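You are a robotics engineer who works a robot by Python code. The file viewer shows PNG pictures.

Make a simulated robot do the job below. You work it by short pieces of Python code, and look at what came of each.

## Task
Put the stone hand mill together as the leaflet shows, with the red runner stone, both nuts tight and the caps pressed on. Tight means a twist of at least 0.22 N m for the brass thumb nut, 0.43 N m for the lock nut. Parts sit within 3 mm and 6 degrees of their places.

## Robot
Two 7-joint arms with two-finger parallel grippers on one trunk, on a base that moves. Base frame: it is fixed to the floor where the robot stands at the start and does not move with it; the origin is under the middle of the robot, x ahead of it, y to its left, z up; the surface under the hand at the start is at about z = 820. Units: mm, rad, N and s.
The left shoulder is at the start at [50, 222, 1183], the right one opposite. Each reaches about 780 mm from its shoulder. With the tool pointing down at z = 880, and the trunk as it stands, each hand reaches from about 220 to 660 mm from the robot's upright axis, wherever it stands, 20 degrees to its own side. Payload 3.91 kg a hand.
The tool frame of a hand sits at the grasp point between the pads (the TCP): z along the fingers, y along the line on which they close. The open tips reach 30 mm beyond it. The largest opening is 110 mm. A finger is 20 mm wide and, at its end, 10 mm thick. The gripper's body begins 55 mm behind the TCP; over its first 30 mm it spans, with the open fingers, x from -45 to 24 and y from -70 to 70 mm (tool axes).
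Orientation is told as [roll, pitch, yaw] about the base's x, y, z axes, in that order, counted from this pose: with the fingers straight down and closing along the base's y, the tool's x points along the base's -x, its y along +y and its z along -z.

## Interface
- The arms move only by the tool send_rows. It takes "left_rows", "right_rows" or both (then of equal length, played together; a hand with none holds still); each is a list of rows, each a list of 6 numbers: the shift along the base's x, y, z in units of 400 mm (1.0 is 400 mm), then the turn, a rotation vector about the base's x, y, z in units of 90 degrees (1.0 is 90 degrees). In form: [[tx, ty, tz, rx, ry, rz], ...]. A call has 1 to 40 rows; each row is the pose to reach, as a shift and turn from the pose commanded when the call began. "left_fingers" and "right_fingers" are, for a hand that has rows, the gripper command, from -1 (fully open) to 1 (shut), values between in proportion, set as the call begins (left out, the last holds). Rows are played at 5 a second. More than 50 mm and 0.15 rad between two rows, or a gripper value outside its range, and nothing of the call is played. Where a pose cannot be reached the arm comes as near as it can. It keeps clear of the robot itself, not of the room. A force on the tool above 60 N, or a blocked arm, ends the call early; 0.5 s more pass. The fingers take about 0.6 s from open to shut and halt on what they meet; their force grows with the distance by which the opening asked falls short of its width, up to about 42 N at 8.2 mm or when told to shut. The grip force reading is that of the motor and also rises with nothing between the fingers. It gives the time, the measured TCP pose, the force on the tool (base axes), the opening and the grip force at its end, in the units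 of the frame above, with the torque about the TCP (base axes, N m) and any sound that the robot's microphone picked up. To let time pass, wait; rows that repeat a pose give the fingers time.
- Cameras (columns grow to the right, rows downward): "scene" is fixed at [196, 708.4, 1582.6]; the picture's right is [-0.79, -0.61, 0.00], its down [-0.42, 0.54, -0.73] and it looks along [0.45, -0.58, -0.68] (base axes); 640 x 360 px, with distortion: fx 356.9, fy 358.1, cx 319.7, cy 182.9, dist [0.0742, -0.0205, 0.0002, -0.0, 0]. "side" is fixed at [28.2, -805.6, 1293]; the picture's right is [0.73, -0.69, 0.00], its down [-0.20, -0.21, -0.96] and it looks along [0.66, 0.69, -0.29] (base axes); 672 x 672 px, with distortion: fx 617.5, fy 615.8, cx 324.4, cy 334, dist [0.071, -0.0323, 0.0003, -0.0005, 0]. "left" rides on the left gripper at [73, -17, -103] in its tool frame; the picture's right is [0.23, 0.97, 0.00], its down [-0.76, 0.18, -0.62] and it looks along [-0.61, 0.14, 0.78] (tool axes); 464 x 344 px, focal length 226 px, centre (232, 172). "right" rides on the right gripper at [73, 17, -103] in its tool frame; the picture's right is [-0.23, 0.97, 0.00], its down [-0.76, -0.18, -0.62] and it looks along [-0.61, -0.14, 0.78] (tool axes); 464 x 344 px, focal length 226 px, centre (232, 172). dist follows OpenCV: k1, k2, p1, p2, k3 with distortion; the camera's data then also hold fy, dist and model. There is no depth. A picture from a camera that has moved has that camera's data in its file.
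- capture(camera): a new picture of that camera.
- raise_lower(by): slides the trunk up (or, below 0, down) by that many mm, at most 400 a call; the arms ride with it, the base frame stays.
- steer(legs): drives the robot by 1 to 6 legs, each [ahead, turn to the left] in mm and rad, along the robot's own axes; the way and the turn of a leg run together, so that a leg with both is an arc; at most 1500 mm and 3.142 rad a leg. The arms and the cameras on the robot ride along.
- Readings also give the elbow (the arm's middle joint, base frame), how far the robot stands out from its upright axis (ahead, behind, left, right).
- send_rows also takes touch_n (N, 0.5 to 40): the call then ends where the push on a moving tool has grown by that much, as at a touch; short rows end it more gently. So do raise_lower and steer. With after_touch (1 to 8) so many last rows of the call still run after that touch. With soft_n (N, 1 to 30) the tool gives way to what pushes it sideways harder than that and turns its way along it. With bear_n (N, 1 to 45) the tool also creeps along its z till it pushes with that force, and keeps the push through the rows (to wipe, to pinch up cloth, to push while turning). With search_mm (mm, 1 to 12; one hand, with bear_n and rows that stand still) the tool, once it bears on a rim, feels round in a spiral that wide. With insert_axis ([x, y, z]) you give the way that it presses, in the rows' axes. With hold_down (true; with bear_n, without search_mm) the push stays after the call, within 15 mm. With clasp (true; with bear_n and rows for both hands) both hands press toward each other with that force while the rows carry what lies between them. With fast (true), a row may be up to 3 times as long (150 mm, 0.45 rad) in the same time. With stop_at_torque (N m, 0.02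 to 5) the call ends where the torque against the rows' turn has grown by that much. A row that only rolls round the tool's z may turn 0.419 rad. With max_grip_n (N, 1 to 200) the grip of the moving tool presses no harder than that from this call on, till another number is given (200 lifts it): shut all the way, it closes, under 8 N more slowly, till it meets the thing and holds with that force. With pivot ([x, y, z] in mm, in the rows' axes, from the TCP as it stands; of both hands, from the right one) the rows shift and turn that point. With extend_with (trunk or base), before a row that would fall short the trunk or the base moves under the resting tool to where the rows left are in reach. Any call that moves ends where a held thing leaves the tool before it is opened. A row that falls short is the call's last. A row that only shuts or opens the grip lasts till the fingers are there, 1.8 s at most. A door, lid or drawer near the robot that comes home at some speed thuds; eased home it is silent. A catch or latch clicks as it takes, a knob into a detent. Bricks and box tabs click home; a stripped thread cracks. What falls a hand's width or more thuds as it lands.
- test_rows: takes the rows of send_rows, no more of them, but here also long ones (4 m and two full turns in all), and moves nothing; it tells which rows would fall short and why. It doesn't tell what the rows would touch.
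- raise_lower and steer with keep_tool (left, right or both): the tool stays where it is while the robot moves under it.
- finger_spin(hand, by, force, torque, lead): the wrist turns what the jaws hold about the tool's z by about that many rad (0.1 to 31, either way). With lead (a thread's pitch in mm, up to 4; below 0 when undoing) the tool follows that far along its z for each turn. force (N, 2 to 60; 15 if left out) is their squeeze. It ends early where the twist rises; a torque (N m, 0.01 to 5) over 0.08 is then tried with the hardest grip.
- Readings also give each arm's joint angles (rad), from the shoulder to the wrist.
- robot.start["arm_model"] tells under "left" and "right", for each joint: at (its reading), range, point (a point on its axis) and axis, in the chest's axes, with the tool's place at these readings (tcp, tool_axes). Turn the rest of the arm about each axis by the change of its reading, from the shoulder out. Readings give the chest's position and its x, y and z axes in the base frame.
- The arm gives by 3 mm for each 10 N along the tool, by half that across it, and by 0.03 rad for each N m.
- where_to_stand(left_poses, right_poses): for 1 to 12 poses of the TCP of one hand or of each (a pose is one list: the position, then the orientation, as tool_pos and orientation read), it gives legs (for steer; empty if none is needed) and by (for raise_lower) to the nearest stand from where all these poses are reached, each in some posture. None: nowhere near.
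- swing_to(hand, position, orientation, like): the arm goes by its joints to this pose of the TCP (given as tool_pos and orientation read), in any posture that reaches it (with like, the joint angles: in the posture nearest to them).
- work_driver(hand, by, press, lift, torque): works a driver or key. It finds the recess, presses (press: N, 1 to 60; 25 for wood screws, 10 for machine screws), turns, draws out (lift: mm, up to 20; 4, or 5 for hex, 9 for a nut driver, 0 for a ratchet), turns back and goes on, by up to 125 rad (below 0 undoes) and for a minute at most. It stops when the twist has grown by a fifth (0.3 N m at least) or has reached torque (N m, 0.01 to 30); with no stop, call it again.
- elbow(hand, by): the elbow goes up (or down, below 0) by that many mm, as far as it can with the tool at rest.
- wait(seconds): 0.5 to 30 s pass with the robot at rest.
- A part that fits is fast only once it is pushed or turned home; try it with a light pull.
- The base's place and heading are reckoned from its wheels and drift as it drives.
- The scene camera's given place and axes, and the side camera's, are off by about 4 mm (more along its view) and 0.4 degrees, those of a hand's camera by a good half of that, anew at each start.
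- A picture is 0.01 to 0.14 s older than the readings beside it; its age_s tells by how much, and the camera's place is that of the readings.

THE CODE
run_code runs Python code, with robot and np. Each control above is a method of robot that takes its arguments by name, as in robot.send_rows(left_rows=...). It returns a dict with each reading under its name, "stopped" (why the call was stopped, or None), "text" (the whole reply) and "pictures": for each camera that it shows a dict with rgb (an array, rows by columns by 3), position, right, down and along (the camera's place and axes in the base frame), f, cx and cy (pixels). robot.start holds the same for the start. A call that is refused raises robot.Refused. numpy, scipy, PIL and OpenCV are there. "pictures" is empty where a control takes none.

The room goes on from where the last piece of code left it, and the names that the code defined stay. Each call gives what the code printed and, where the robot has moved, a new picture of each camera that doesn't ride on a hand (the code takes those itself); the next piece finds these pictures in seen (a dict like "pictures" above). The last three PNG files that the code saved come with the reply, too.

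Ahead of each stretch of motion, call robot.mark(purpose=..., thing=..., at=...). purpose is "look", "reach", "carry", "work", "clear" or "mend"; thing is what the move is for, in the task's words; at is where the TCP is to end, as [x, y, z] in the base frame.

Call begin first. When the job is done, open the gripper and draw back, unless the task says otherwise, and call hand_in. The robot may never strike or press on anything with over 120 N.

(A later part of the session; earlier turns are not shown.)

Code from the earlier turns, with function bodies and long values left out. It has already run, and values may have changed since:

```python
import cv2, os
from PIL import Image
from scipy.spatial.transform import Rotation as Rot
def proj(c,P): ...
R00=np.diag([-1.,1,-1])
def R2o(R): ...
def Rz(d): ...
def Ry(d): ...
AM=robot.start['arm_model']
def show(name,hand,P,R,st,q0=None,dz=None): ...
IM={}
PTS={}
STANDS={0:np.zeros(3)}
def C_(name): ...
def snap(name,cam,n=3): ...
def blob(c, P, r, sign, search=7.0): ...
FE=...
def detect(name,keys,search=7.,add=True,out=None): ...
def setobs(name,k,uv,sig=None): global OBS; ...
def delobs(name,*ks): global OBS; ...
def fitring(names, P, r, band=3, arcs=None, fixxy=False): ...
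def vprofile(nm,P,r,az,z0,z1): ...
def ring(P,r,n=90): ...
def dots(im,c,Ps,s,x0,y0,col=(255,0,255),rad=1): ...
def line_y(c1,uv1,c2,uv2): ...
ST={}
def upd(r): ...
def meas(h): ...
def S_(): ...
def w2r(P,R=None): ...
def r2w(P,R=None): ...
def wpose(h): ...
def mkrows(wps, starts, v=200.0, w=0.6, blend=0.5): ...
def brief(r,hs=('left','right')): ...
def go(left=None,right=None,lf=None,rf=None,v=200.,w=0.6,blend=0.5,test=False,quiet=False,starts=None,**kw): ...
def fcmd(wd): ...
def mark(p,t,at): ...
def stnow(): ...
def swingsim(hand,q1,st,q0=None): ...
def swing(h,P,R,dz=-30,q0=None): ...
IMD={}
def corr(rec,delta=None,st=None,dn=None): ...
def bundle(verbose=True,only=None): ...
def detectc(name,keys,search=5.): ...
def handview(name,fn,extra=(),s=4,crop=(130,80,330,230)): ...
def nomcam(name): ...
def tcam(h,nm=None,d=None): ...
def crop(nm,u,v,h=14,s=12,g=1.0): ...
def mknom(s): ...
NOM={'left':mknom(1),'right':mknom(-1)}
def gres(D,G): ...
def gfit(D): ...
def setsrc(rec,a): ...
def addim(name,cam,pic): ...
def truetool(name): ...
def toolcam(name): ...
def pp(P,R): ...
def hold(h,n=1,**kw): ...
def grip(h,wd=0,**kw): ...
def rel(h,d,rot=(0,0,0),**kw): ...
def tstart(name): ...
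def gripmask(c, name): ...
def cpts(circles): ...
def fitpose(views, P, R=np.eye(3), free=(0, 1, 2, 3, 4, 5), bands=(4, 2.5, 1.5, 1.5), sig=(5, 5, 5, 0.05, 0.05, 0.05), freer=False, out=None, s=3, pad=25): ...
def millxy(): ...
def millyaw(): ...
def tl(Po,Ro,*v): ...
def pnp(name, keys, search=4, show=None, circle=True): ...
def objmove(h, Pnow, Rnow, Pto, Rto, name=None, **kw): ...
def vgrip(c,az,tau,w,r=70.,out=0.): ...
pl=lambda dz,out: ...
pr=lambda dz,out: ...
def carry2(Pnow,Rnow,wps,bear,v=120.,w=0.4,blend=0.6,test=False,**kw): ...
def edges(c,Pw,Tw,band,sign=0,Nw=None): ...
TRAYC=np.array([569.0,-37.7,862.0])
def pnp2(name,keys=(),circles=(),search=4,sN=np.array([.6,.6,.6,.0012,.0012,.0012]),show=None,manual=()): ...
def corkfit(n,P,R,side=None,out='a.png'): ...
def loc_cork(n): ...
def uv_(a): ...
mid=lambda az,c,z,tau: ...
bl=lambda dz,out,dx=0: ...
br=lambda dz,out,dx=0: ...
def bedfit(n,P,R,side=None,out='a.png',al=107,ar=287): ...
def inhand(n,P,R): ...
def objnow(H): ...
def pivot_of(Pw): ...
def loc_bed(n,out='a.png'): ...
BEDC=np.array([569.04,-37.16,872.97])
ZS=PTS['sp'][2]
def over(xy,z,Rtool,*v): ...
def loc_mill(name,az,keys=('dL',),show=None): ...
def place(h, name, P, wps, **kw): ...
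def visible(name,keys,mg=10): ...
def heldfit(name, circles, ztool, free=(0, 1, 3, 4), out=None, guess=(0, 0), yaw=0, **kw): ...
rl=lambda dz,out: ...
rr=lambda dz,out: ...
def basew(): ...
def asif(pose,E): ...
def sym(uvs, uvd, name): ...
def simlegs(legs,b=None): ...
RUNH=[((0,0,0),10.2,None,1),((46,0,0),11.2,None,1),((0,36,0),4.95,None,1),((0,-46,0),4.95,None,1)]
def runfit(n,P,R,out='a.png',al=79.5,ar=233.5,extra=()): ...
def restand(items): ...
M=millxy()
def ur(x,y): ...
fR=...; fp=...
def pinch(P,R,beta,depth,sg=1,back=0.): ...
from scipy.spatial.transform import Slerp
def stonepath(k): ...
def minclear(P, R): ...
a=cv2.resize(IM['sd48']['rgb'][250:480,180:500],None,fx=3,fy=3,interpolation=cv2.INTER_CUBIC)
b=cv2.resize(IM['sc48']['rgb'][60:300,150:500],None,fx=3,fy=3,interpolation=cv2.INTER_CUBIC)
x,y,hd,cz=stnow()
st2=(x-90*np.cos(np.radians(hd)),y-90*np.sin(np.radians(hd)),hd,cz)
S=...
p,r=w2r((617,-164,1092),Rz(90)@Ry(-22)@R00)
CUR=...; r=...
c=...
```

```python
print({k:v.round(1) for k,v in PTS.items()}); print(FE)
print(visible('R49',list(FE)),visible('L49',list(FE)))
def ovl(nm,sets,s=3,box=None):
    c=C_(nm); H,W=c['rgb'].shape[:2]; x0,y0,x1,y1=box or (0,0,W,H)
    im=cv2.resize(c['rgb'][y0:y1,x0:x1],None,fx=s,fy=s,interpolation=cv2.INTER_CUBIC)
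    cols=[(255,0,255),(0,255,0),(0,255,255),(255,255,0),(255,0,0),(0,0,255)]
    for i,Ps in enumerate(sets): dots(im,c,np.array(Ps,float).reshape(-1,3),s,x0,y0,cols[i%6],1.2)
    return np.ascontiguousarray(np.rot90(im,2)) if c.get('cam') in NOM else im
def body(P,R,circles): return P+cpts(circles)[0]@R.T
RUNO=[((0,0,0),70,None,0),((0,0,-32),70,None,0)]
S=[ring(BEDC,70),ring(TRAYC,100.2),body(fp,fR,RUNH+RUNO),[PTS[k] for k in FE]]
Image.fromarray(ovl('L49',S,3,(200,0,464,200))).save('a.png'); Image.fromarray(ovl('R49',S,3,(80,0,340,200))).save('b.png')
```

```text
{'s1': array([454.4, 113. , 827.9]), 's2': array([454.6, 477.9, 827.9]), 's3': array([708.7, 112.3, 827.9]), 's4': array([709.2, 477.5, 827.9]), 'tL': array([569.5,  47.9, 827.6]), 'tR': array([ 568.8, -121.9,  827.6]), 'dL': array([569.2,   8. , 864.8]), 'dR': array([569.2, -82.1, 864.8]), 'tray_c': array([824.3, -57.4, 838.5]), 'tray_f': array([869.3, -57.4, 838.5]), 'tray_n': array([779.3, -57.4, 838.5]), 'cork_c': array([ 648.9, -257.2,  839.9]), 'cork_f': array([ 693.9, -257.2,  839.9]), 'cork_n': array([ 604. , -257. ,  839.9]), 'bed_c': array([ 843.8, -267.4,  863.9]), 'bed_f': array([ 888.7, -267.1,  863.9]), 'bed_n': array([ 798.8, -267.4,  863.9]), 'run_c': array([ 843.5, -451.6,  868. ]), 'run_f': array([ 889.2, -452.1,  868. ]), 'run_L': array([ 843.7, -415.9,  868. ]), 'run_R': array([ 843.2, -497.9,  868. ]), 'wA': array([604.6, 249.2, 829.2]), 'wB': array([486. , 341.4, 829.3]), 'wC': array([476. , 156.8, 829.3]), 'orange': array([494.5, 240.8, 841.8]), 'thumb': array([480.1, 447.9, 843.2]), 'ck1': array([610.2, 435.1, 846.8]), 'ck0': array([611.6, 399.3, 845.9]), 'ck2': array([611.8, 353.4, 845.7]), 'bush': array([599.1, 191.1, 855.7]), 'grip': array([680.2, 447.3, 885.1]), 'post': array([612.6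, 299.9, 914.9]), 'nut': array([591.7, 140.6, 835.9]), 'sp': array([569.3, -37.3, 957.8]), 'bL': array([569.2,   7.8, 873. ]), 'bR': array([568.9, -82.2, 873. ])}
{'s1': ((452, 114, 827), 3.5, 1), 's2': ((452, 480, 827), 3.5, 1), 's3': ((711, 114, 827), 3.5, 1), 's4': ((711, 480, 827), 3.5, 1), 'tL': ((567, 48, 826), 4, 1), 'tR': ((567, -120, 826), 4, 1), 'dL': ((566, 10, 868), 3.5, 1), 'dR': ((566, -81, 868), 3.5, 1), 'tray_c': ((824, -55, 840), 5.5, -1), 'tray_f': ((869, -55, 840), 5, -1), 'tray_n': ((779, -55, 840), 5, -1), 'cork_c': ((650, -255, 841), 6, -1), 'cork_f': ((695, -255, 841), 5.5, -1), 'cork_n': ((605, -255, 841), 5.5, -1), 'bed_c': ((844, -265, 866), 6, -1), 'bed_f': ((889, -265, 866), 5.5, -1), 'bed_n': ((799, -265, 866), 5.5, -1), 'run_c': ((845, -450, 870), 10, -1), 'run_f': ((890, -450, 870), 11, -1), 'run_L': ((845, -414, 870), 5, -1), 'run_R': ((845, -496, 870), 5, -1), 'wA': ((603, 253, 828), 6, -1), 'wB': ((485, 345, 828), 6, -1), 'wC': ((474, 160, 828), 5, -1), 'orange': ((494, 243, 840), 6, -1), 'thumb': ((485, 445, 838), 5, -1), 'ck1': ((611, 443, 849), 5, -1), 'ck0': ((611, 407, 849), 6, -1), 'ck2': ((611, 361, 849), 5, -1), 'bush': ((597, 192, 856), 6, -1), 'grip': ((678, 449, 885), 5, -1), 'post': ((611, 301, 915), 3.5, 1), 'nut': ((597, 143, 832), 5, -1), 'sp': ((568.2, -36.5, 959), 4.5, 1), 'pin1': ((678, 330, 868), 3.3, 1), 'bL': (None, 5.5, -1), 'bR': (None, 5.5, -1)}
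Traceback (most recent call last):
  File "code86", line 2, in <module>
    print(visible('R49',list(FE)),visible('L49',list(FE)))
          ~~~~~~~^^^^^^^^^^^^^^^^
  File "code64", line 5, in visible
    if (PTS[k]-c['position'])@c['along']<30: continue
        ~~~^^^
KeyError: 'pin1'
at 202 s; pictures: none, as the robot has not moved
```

```python
def ovl(nm,sets,s=3,box=None):
    c=C_(nm); H,W=c['rgb'].shape[:2]; x0,y0,x1,y1=box or (0,0,W,H)
    im=cv2.resize(c['rgb'][y0:y1,x0:x1],None,fx=s,fy=s,interpolation=cv2.INTER_CUBIC)
    cols=[(255,0,255),(0,255,0),(0,255,255),(255,255,0),(255,0,0),(0,0,255)]
    for i,Ps in enumerate(sets): dots(im,c,np.array(Ps,float).reshape(-1,3),s,x0,y0,cols[i%6],1.2)
    return np.ascontiguousarray(np.rot90(im,2)) if c.get('cam') in NOM else im
def body(P,R,circles): return P+cpts(circles)[0]@R.T
RUNO=[((0,0,0),70,None,0),((0,0,-32),70,None,0)]
BK=['s1','s2','s3','s4','wB','wC','orange','thumb','ck1','ck0','ck2','grip','post','nut']
S=[ring(BEDC,70),ring(TRAYC,100.2),body(fp,fR,RUNH+RUNO),[PTS[k] for k in BK+['sp','dL','bL']]]
Image.fromarray(ovl('L49',S,3,(200,0,464,200))).save('a.png'); Image.fromarray(ovl('R49',S,3,(80,0,340,200))).save('b.png')
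```

```text
at 202 s; pictures: a.png, b.png
```

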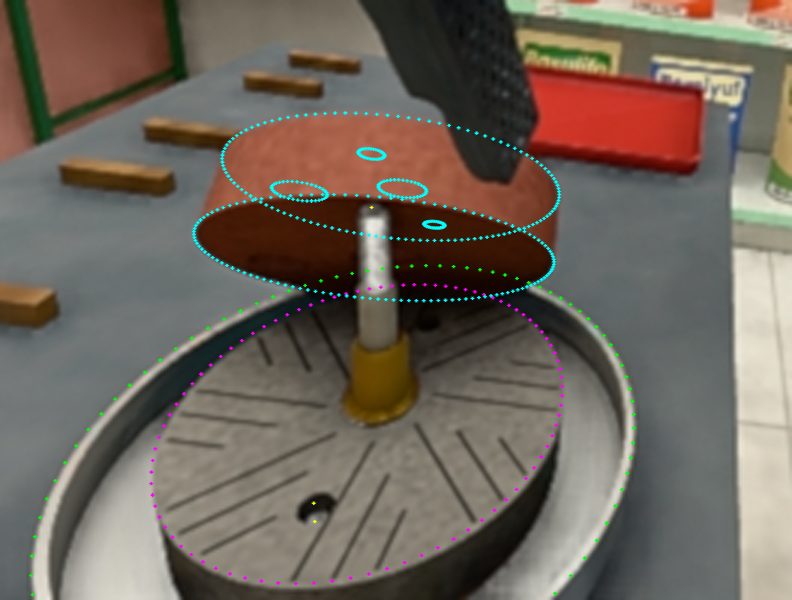

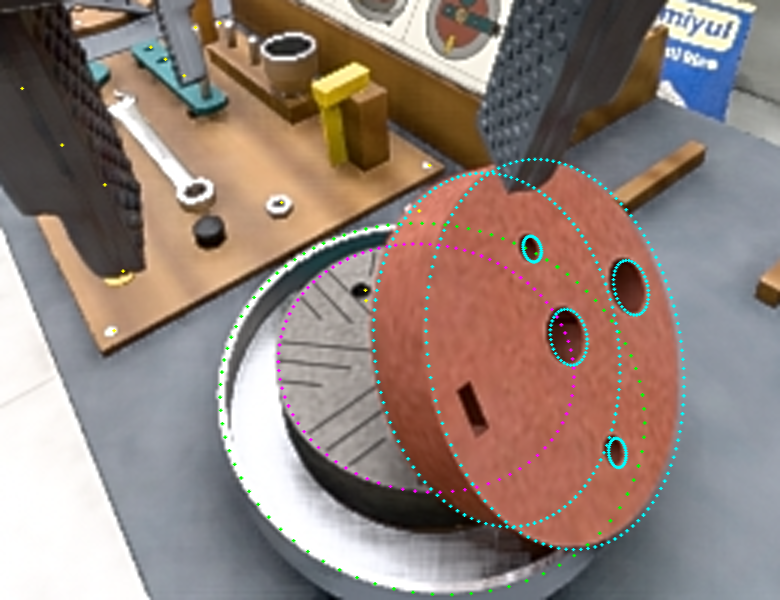

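```python
restand([('L49',[],[(BEDC,70,(-20,200),1),(TRAYC,100.2,(-40,220),-1),(PTS['bL'],5.5,None,1)]),('R49',['s1','s3'],[(BEDC,70,(110,200),0),(TRAYC,100.2,(100,250),-1)])])
fp2,fR2=fitpose([('R49',RUNH+[((0,0,0),70,(-100,60),0),((0,0,-32),70,(110,210),0)]),('L49',[((0,0,-32),70,(10,190),0),((0,0,0),70,(30,170),0)])],fp,fR,out='a.png')
print(fp,fR2[:,2],fR[:,2])
Ppre,Rpre=pinch(fp2,fR2,145,42,1,62); print(Ppre,np.degrees(R2o(Rpre)))
RP=Rz(85)@Ry(-22)@R00
wl=[(Ppre+[-8,30,30],Slerp([0,1],Rot.from_matrix([wpose('left')[1],Rpre]))(0.7).as_matrix()),(Ppre,Rpre)]
wr=[((560,-150,1090),Rz(80)@Ry(-22)@R00),((595,-160,1088),RP)]
go(left=wl,right=wr,test=True)
```

```text
pnp L49 [ 1.44 -0.31 -1.81] [ 0.03  0.48 -0.31] res [] edge med 0.42 n 142
pnp R49 [-0.9   0.76 -1.17] [-0.02  0.17 -0.05] res [0.2 0.1] edge med 0.21 n 76
pnp L49 [-0.04 -0.78 -1.98] [ 0.12  0.28 -0.26] res [] edge med 0.43 n 140
pnp R49 [-1.51  0.69 -1.31] [-0.05 -0.15  0.15] res [0.16 0.15] edge med 0.20 n 76
stand [-1.91 -8.91] -1.561953713203819
fit [ 588.32 -102.51  926.58] rot [51.99  7.76  3.92] n 319 med 0.14 
[ 588.26 -102.47  926.67] [ 0.14 -0.78  0.61] [ 0.14 -0.78  0.61]
[493.38 -53.89 983.83] [  47.53   34.2  -138.51]
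16 rows: every row is in reach
at 202 s; pictures: scene, side, a.png
```

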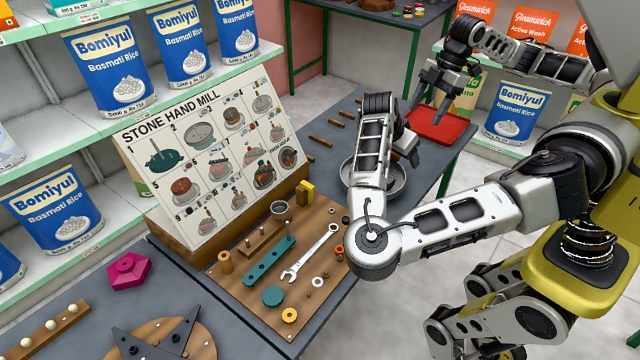

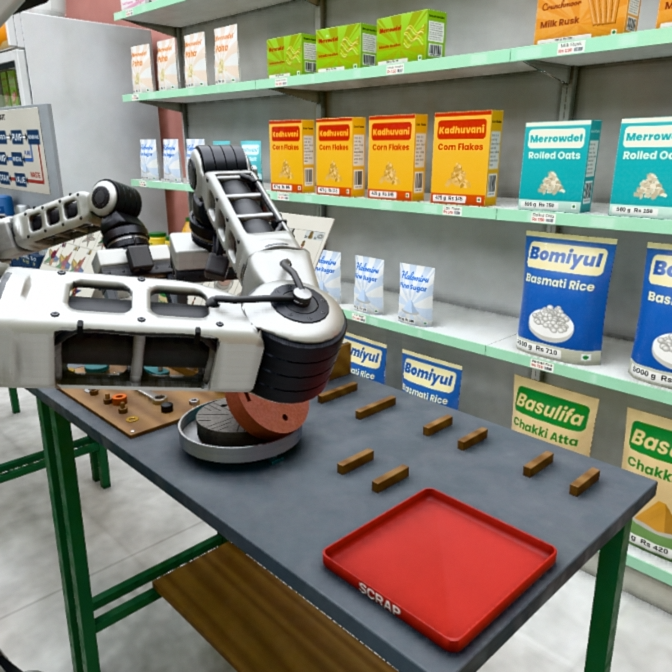

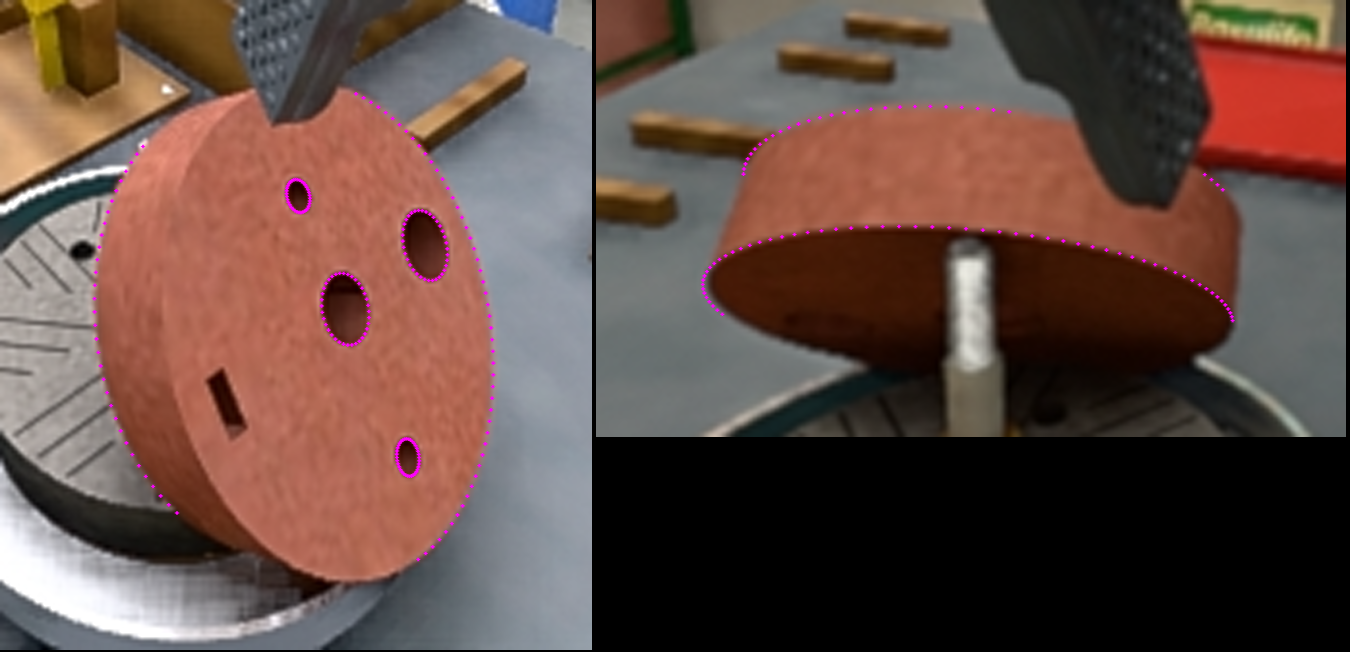

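```python
fp,fR=fp2,fR2
mark('mend','red runner stone',Ppre)
r=go(left=wl,right=wr,lf=fcmd(47),rf=-1,v=150,w=0.55)
for nm,cam in (('L50','left'),('R50','right')): snap(nm,cam)
S=[ring(BEDC,70),ring(TRAYC,100.2),body(fp,fR,RUNH+RUNO),[PTS[k] for k in BK+['sp','dL','bL']]]
Image.fromarray(ovl('L50',S,2.5,(60,0,420,260))).save('a.png'); Image.fromarray(ovl('R50',S,2.5,(60,0,420,260))).save('b.png')
```

```text
left: W[491.2  -52.07 984.6 ] rpy[  47.5    34.26 -138.61] F[-1.0, 0.5, -0.6] T[-0.01, 0.0, -0.02] open 47.3 gf 0.0 q[ 1.11  0.69 -1.53  2.4   0.16 -1.56 -0.85] el[ 409.  288. 1078.]
right: W[ 592.96 -161.29 1086.5 ] rpy[ -0.06 -22.29  84.78] F[0.3, 0.0, -0.9] T[0.02, -0.01, 0.01] open 110.0 gf 0.1 q[ 1.45  0.22 -1.05  1.17  1.53 -1.69 -0.74] el[ 376. -377. 1156.]
  | left joints allow a turn about the tool's z of: [3.142, -3.665]
  | right joints allow a turn about the tool's z of: [3.665, -2.269]
  | stops so far: 1
t 205.5 base [83.3, -59.6, -0.161] chest [81.5, -58.4, 1180.8]
at 205 s; pictures: scene, side, a.png, b.png
```

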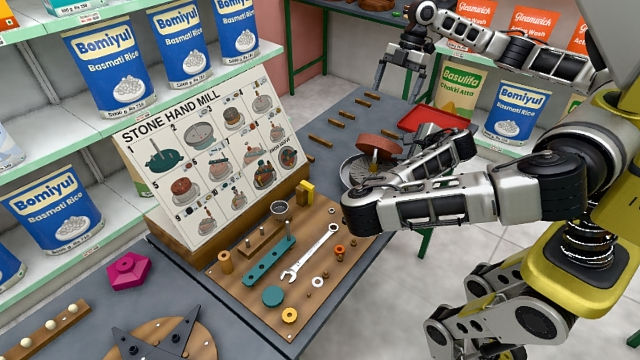

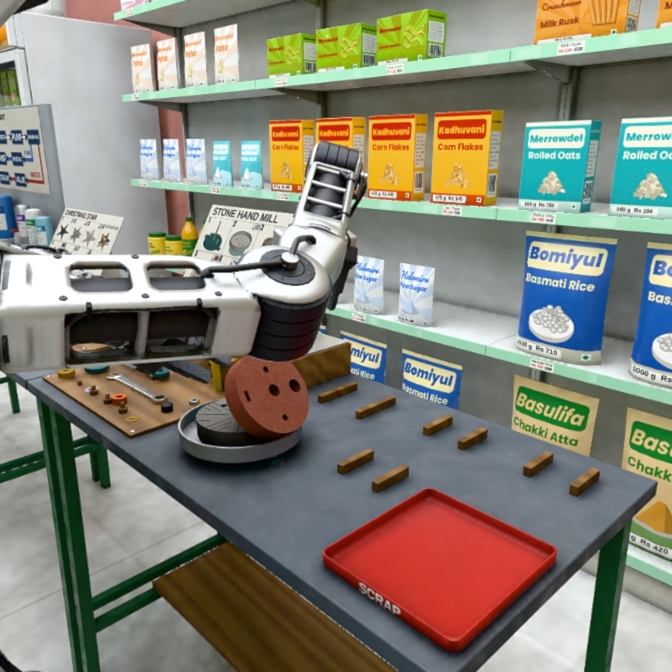

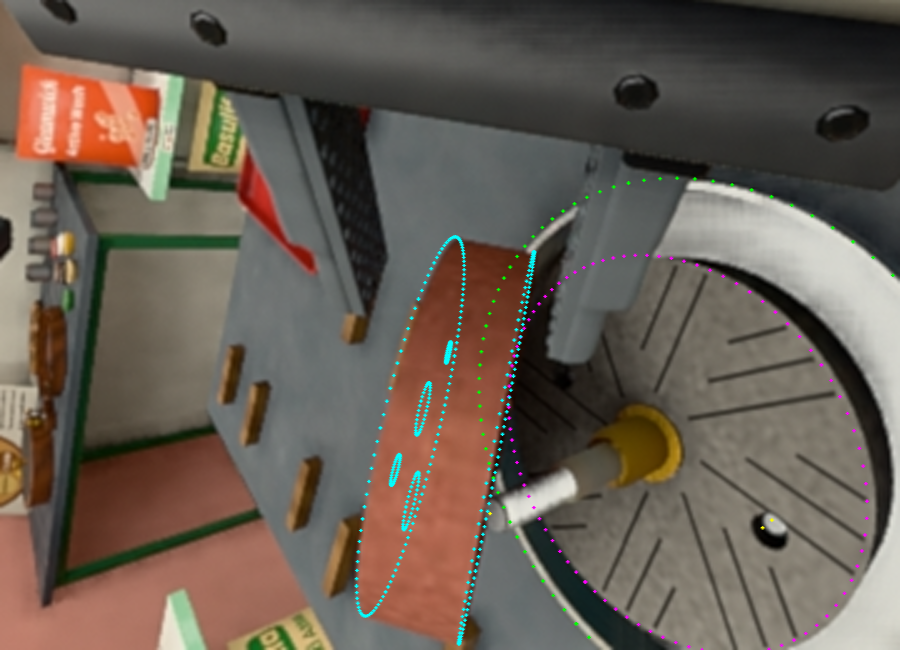

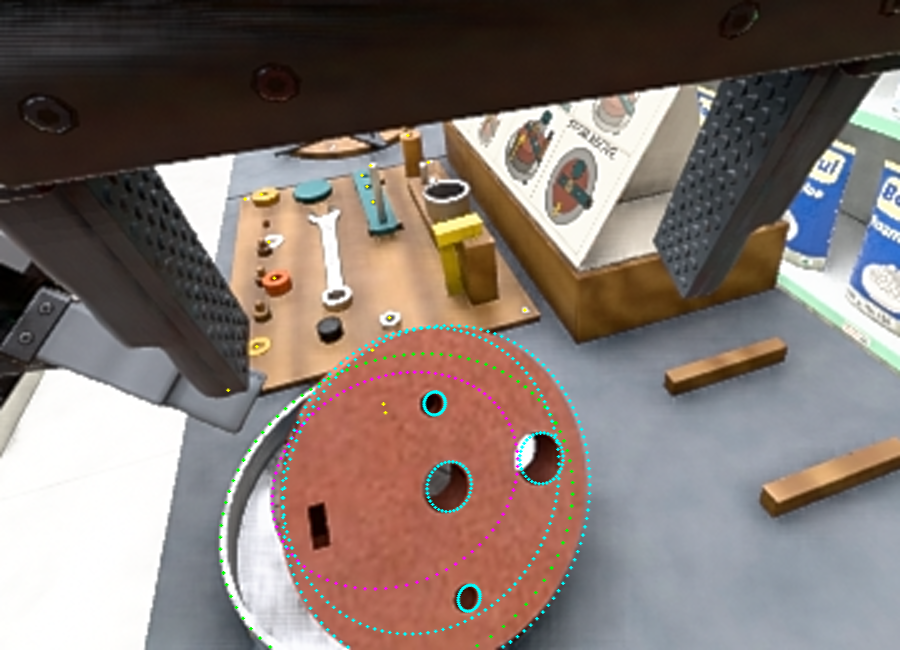

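```python
IMD.pop('L50',None); pnp2('L50',[],[(BEDC,70,(20,200),1),(TRAYC,100.2,(0,230),-1),(PTS['bL'],5.5,None,1)],sN=np.array([1.5,1.5,1.5,.003,.003,.003]))
Pa,Ra=fitpose([('L50',[((0,0,-32),70,(70,160),0),((0,0,0),70,(70,160),0)])],fp,fR,sig=(1,1,1,.01,.01,.001),out='a.png',bands=(2.5,1.5,1.5))
Pt,Rt=truetool('L50'); print(Pt,wpose('left')[0]); print('stone centre in tool',Rt.T@(Pa-16*Ra[:,2]-Pt),'normal',Rt.T@Ra[:,2], Rt.T@(fp-16*fR[:,2]-Pt))
IMD.pop('R50',None); pnp2('R50',['s3','nut'],[(TRAYC,100.2,(130,235),-1)],sN=np.array([1.5,1.5,1.5,.003,.003,.003]))
Pb,Rb=fitpose([('R50',RUNH+[((0,0,0),70,(-70,100),0)])],fp,fR,out='b.png')
```

```text
pnp L50 [ 1.04  1.58 -0.3 ] [ 0.04 -0.06 -0.19] res [] edge med 0.51 n 99
fit [ 586.64 -101.86  928.34] rot [52.64  7.21  3.99] n 60 med 0.09 
[491.67 -52.78 985.6 ] [491.2  -52.07 984.6 ]
stone centre in tool [  0.05  -0.08 120.12] normal [-0.01  1.    0.01] [ -0.44  -0.43 122.64]
pnp R50 [-0.07 -0.3   0.79] [ 0.04 -0.1   0.07] res [0.06 0.2 ] edge med 0.11 n 31
fit [ 586.79 -101.31  925.65] rot [52.1   7.62  3.78] n 198 med 0.17
at 205 s; pictures: a.png, b.png
```

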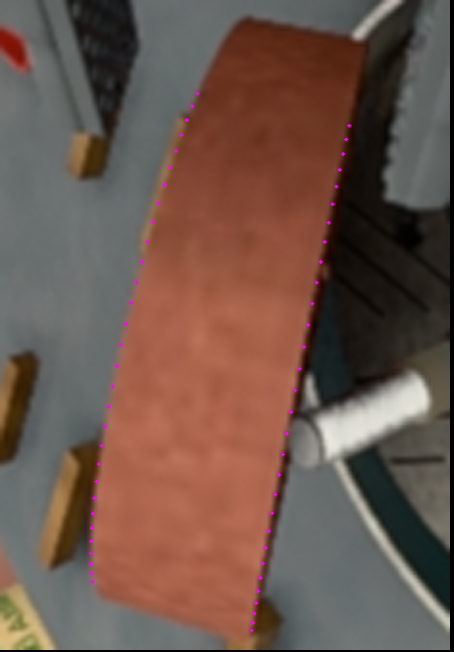

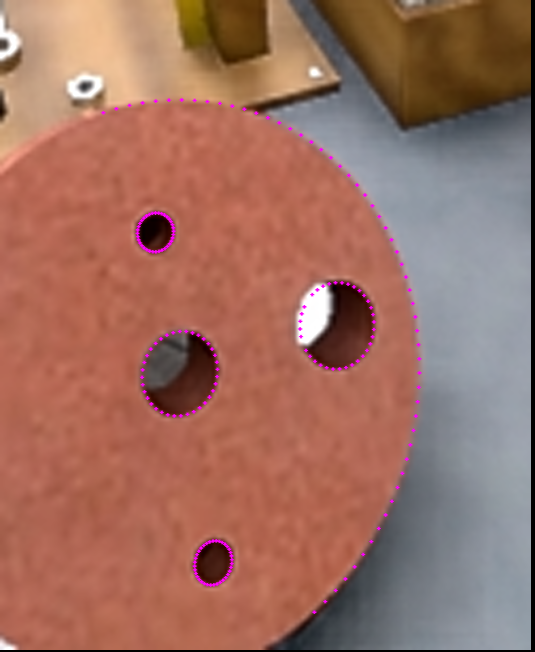

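```python
Pg=Pt+Rt@np.array([0,-0.2,121-54.])
mark('mend','red runner stone',Pg)
r=go(left=[(Pg,Rt)],starts=tstart('L50'),v=25,touch_n=5,blend=0.3)
for nm,cam in (('L51','left'),('R51','right')): snap(nm,cam)
IMD['L51']=IMD['L50'].copy()
Pa,Ra=fitpose([('L51',[((0,0,-32),70,(80,130),0),((0,0,0),70,(80,130),0)])],fp,fR,sig=(1,1,1,.01,.01,.001),bands=(2.5,1.5,1.5))
Pt,Rt=truetool('L51'); print('stone centre in tool',Rt.T@(Pa-16*Ra[:,2]-Pt),'normal',Rt.T@Ra[:,2])
S=[body(Pa,Ra,RUNO)]
Image.fromarray(ovl('L51',S,2.5,(60,0,420,260))).save('a.png'); Image.fromarray(ovl('R51',[],2.5,(60,0,420,260))).save('b.png')
```

```text
left: W[544.04 -73.22 947.1 ] rpy[  47.44   34.15 -138.61] F[-0.7, 0.1, 0.0] T[-0.03, 0.0, 0.01] open 47.3 gf 0.1 q[ 1.08  0.64 -1.55  2.15  0.13 -1.36 -0.87] el[ 411.  278. 1066.]
  | left joints allow a turn about the tool's z of: [3.142, -3.665]
  | stops so far: 1
t 208.9 base [83.3, -59.6, -0.161] chest [81.5, -58.4, 1180.8]
fit [ 591.81 -102.9   927.06] rot [51.68  5.67  3.88] n 18 med 0.24 
stone centre in tool [ 2.32 -0.16 58.32] normal [-0.01  1.   -0.02]
at 209 s; pictures: scene, side, a.png, b.png
```

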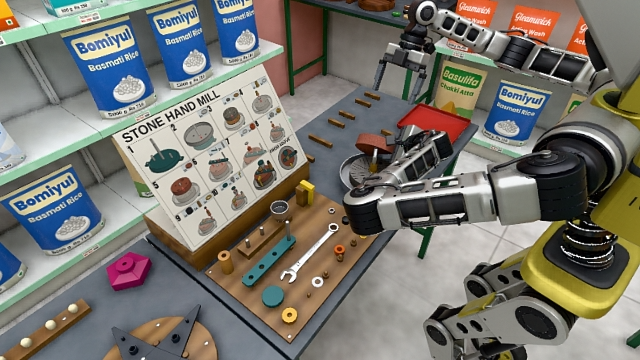

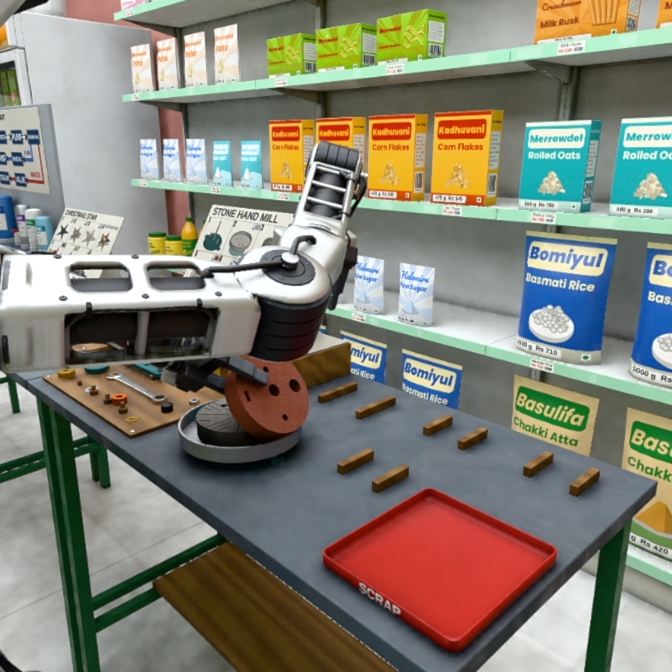

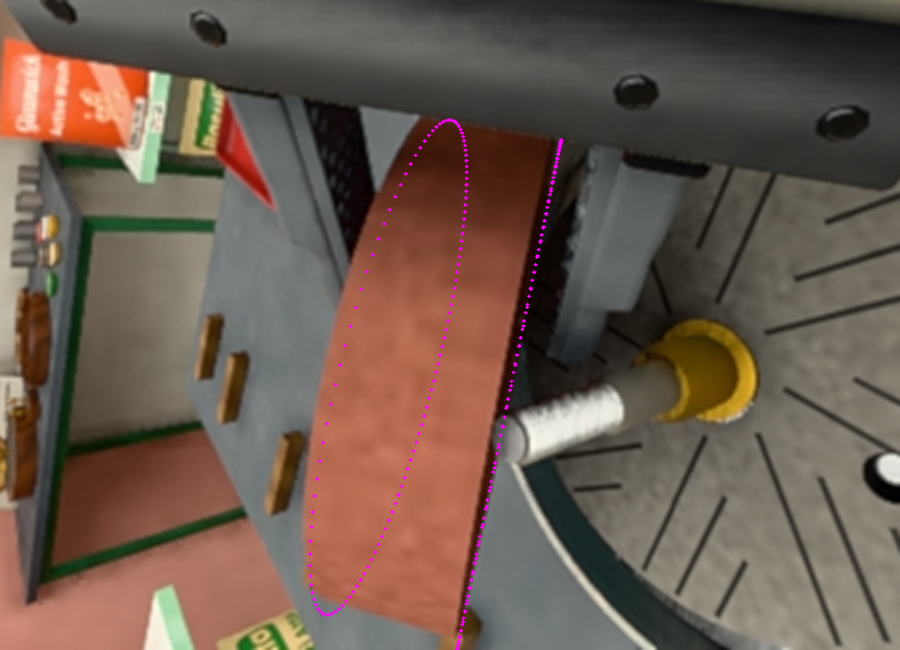

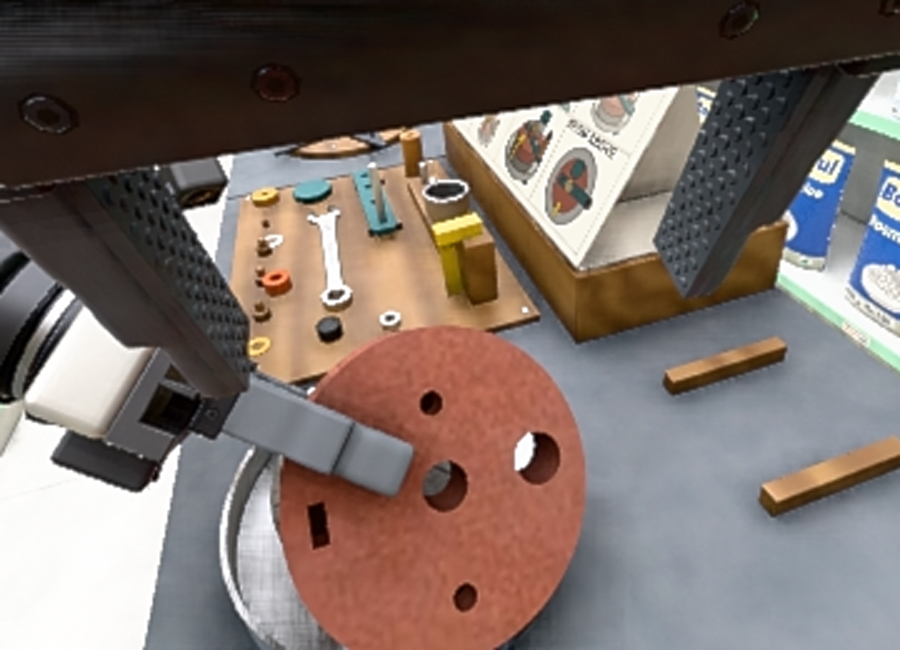

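```python
P0,R0=wpose('left')
mark('mend','red runner stone',P0+[0,0,22])
r=grip('left',0,max_grip_n=200)
if not r['stopped'] and 27<r['left_opening']<34:
    r=go(left=[(P0+[0,-1,24],R0)],v=25,blend=0.4)
for nm,cam in (('L52','left'),('R52','right')): snap(nm,cam)
IMD['R52']=IMD['R50'].copy()
Pt,Rt=wpose('left')
Pb,Rb=fitpose([('R52',RUNH+[((0,0,0),70,(-70,100),0)])],Pb+(Pt-P0),Rb,out='b.png',bands=(5,3,1.5,1.5))
print('stone centre in tool',Rt.T@(Pb-16*Rb[:,2]-Pt),'normal',Rt.T@Rb[:,2])
Image.fromarray(ovl('L52',[body(Pb,Rb,RUNO)],2.5,(60,0,420,260))).save('a.png')
```

```text
left: W[542.62 -73.88 947.3 ] rpy[  47.33   34.15 -138.61] F[-2.0, -2.0, -0.6] T[0.05, -0.03, 0.01] open 31.8 gf 42.2 q[ 1.08  0.64 -1.55  2.16  0.13 -1.37 -0.88] el[ 411.  278. 1066.]
  | left_mean force: [-0.5, -1.33, 0.39]
  | right_mean force: [0.29, -0.08, -0.1]
  | left joints allow a turn about the tool's z of: [3.142, -3.665]
  | stops so far: 1
t 209.9 base [83.3, -59.6, -0.161] chest [81.3, -58.6, 1180.8]
left: W[545.62 -73.97 971.5 ] rpy[  47.1    34.15 -138.96] F[0.5, -0.2, -12.9] T[0.2, 0.48, -0.02] open 31.8 gf 42.0 q[ 1.15  0.64 -1.52  2.19  0.22 -1.4  -0.89] el[ 417.  278. 1079.]
  | left joints allow a turn about the tool's z of: [3.142, -3.665]
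  | stops so far: 1
t 212.3 base [83.3, -59.6, -0.161] chest [81.4, -58.5, 1182.0]
fit [ 589.71 -102.12  950.5 ] rot [52.6   8.32  4.46] n 192 med 0.20 
stone centre in tool [ 0.37 -0.64 54.02] normal [0.   1.   0.01]
at 212 s; pictures: scene, side, b.png, a.png
```

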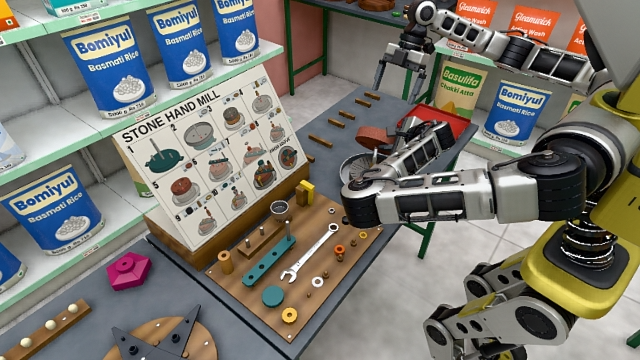

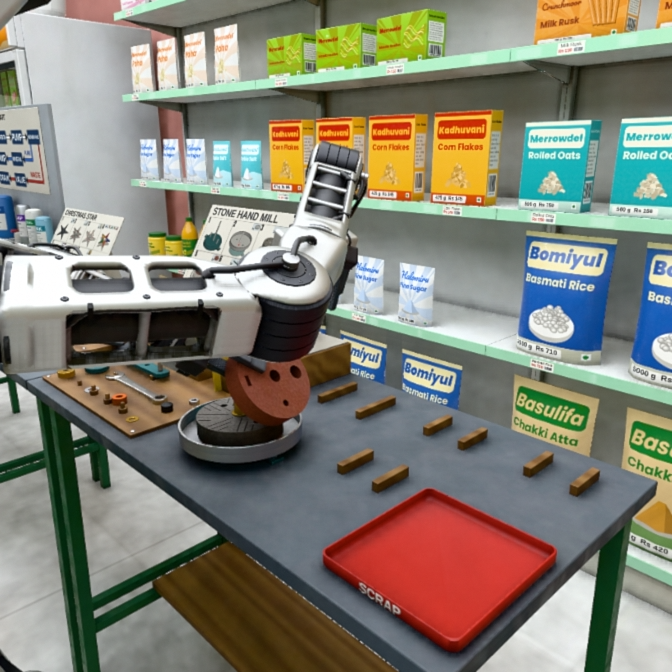

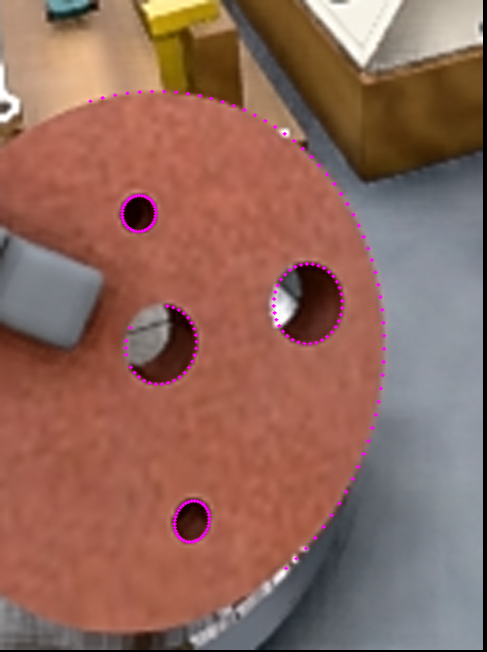

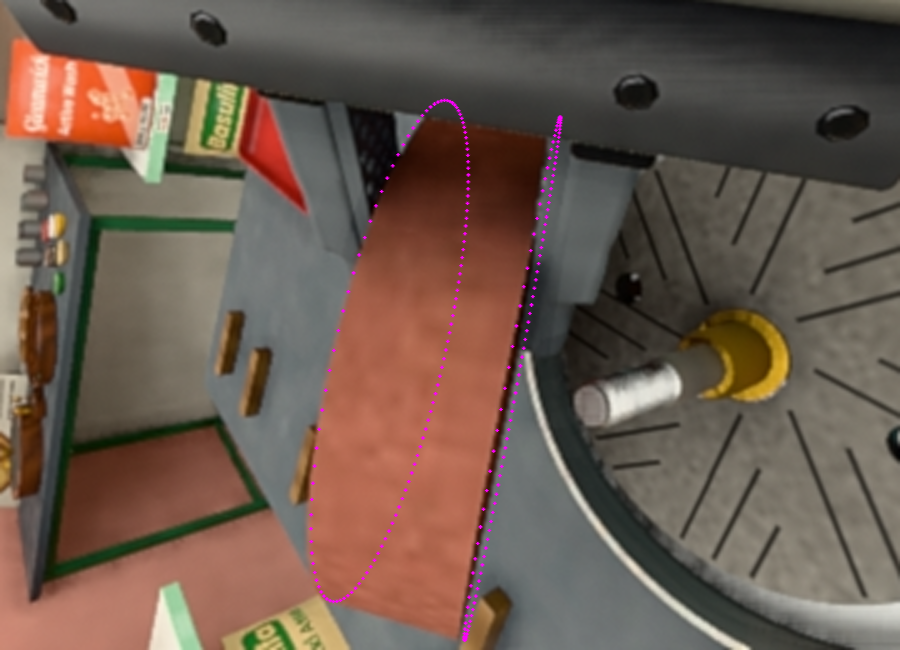

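```python
Pt,Rt=wpose('left'); HPs=Rt.T@(Pb-Pt); HRs=Rt.T@Rb
def tool4(P,R): Rt_=R@HRs.T; return P-Rt_@HPs,Rt_
Rk=lambda t:Slerp([0,1],Rot.from_matrix([Rb,np.eye(3)]))(t).as_matrix()
com=Pb-16*Rb[:,2]
W=[(com+[-3,-5,40],0.45),(np.array([578,-78,997.]),0.92),(np.r_[M+[1,-8],996],1),(np.r_[M,986],1)]
wl=[tool4(c+16*Rk(t)[:,2],Rk(t)) for c,t in W]
for c,t in W: print(minclear(c+16*Rk(t)[:,2],Rk(t)))
mark('mend','red runner stone',wl[-1][0])
rr_=go(left=wl,v=50,w=0.3,test=True)
if 'every row' in rr_['text']:
    r=go(left=wl,v=50,w=0.3)
    for nm,cam in (('L53','left'),('R53','right')): snap(nm,cam)
    IMD['R53']=IMD['R50'].copy()
    Pt,Rt=wpose('left'); Pc,Rc_=Pt+Rt@HPs,Rt@HRs; print(Pc)
    Image.fromarray(ovl('L53',[body(Pc,Rc_,RUNO),ring(BEDC,70)],2.5,(60,0,420,260))).save('a.png')
    Image.fromarray(ovl('R53',[body(Pc,Rc_,RUNO+RUNH),ring(BEDC,70),ring(TRAYC,100.2)],2.5,(60,0,420,260))).save('b.png')
```

```text
(np.float64(32.8), np.float64(72.1))
(np.float64(26.0), np.float64(105.6))
(np.float64(22.0), np.float64(107.0))
(np.float64(12.0), np.float64(97.0))
22 rows: every row is in reach
left: W[523.76  -6.24 985.8 ] rpy[  90.7     0.11 -124.63] F[-0.1, 0.4, -11.6] T[0.37, 0.54, 0.0] open 31.8 gf 42.0 q[ 0.54  1.03 -1.27  2.26 -0.93 -0.8   0.2 ] el[ 297.  378. 1038.]
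  | left joints allow a turn about the tool's z of: [3.491, -5.236]
  | stops so far: 1
t 217.9 base [83.3, -59.6, -0.161] chest [81.4, -58.4, 1182.0]
[ 568.45  -36.63 1001.82]
at 218 s; pictures: scene, side, a.png, b.png
```

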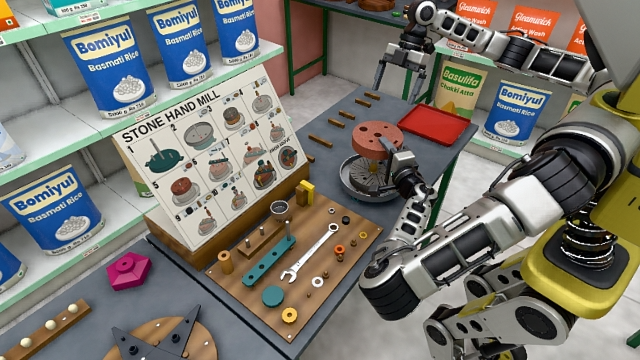

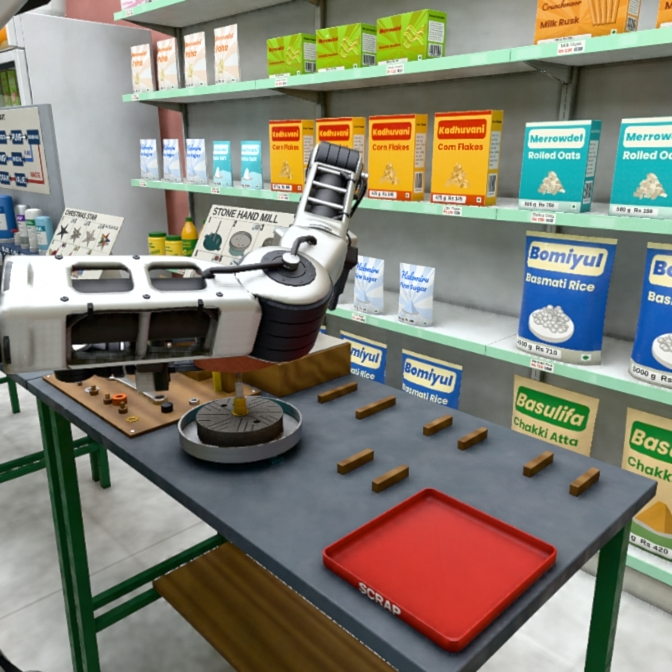

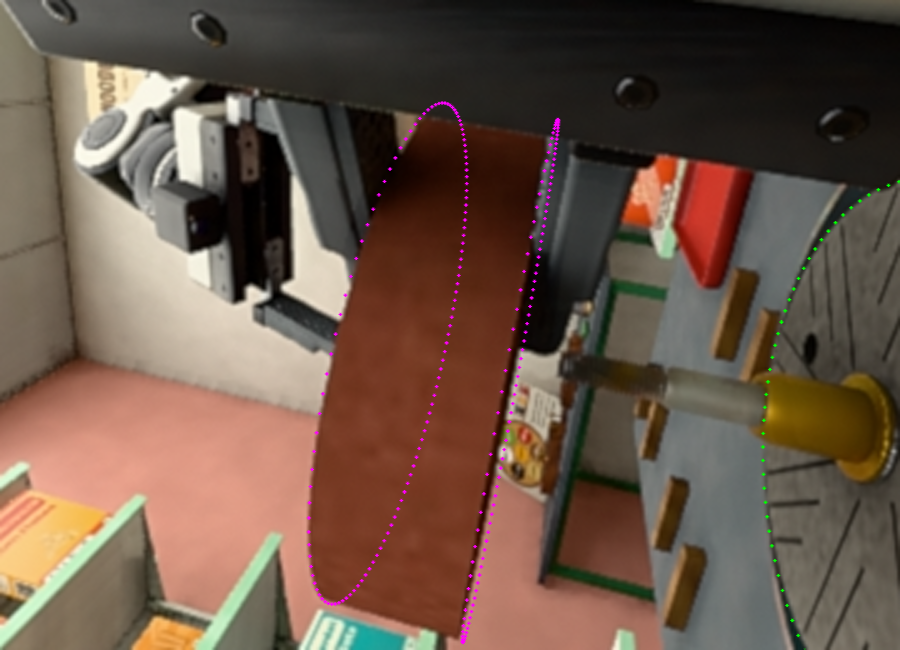

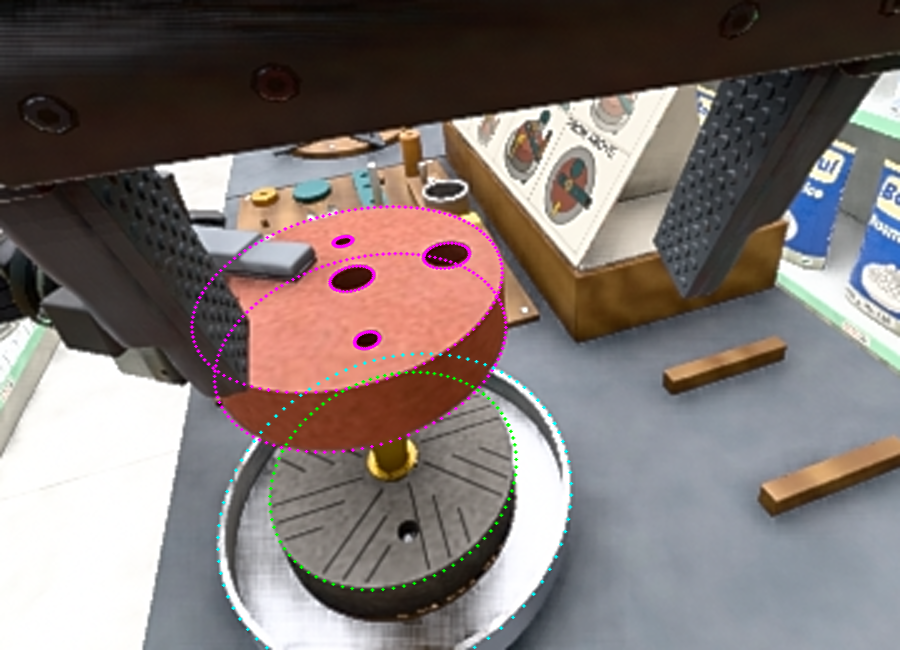

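```python
IMD.pop('R53',None); pnp2('R53',['s3'] if False else [],[(BEDC,70,(150,390),1),(TRAYC,100.2,(150,250),-1),(TRAYC,100.2,(290,400),-1),(PTS['bR'],5.5,None,1)],sN=np.array([1.5,1.5,1.5,.003,.003,.003]))
print(IMD['R50'])
Pd,Rd=fitpose([('R53',RUNH+[((0,0,0),70,(-120,60),0),((0,0,-32),70,(-130,-10),0)])],Pc,Rc_,out='b.png',bands=(3,2,1.5,1.5))
Pt,Rt=wpose('left')
print('stone centre in tool',Rt.T@(Pd-16*Rd[:,2]-Pt),'normal',Rt.T@Rd[:,2],'bottom',Pd-32*Rd[:,2])
def cyl(c,P,r,z0,z1,ax=np.array([0,0,1.])):
    # silhouette lines of an upright cylinder
    out=[]
    for z in np.linspace(z0,z1,12):
        Q=np.array([P[0],P[1],z]); d=Q-c['position']; n=np.cross(d,ax); n/=np.linalg.norm(n); out+=[Q+r*n,Q-r*n]
    return np.array(out)
c=C_('L53')
Image.fromarray(ovl('L53',[body(Pd,Rd,RUNO),ring(BEDC,70),np.vstack([cyl(c,M,5,930,958),cyl(c,M,6,903,925),cyl(c,M,10,877,900),ring(np.r_[M,876.5],14,30)])],4,(40,0,300,200))).save('a.png')
```

```text
pnp R53 [-1.23 -1.63 -2.01] [ 0.14 -0.07 -0.04] res [] edge med 0.62 n 170
[-0.07 -0.3   0.79  0.   -0.    0.  ]
fit [ 569.16  -39.19 1002.26] rot [-0.03 -0.55  0.61] n 244 med 0.12 
stone centre in tool [-1.22 -0.22 56.22] normal [-0.  1.  0.] bottom [569.47 -39.21 970.26]
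at 218 s; pictures: b.png, a.png
```

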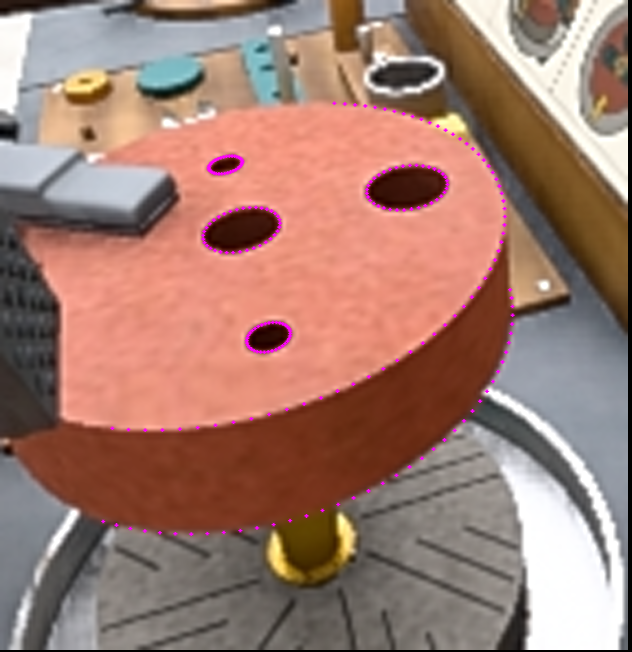

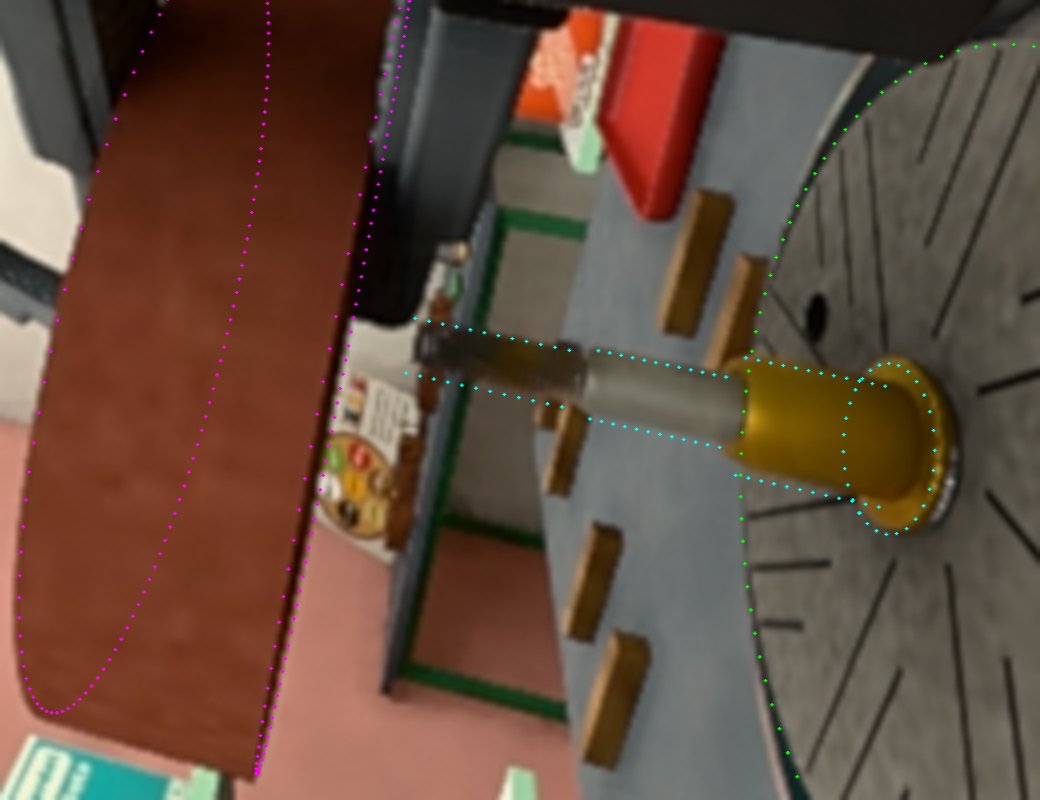

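```python
Pt,Rt=wpose('left')
HPs=np.array([-0.5,15.7,55.1]); HRs=np.c_[Rt.T@Rd[:,0]*[1,0,1],np.zeros(3),[0,1,0]]; HRs[:,0]/=np.linalg.norm(HRs[:,0]); HRs[:,1]=np.cross(HRs[:,2],HRs[:,0])
print(Pt+Rt@HPs)
wl=[tool4(np.r_[M,994],np.eye(3)),tool4(np.r_[M,940],np.eye(3))]
mark('mend','red runner stone',wl[-1][0])
r=go(left=wl,v=25,w=0.1,touch_n=6,blend=0.3)
for nm,cam in (('L54','left'),('R54','right')): snap(nm,cam)
IMD['R54']=IMD['R50'].copy()
Pt,Rt=wpose('left'); Pc,Rc_=Pt+Rt@HPs,Rt@HRs; print(Pc)
Pd,Rd=fitpose([('R54',RUNH[1:]+[((0,0,0),10.2,(-200,20),1),((0,0,0),70,(-120,60),0),((0,0,-32),70,(-130,-10),0)])],Pc,Rc_,bands=(3,2,1.5,1.5))
print('stone top in tool',Rt.T@(Pd-Pt),'normal',Rt.T@Rd[:,2],'bottom',Pd-32*Rd[:,2])
c=C_('L54')
Image.fromarray(ovl('L54',[body(Pd,Rd,RUNO),ring(BEDC,70),np.vstack([cyl(c,M,5,930,958),cyl(c,M,6,903,925),cyl(c,M,10,877,900),ring(np.r_[M,876.5],14,30)])],4,(100,0,360,200))).save('a.png')
c=C_('R54'); u,v=proj(c,Pd).astype(int)
Image.fromarray(ovl('R54',[body(Pd,Rd,RUNO+RUNH),ring(BEDC,70),np.vstack([cyl(c,M,5,940,958),ring(np.r_[M,958],4.5,16)])],7,(u-70,v-75,u+70,v+45))).save('b.png')
```

```text
[ 568.63  -37.89 1002.17]
left: W[525.7  -4.7 924.1] rpy[  90.01    0.17 -125.78] F[0.4, 0.2, -11.1] T[0.37, 0.5, -0.02] open 31.8 gf 42.4 q[ 0.47  0.97 -1.32  2.08 -1.18 -0.77  0.41] el[ 290.  371. 1019.]
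  | left joints allow a turn about the tool's z of: [3.491, -5.76]
  | stops so far: 1
t 221.0 base [83.3, -59.6, -0.161] chest [81.4, -58.4, 1182.4]
[570.08 -37.35 939.81]
fit [569.83 -35.34 939.1 ] rot [ 0.29 -0.04 -0.56] n 226 med 0.09 
stone top in tool [ 0.99 14.98 53.72] normal [-0.  1.  0.] bottom [569.86 -35.18 907.1 ]
at 221 s; pictures: scene, side, a.png, b.png
```

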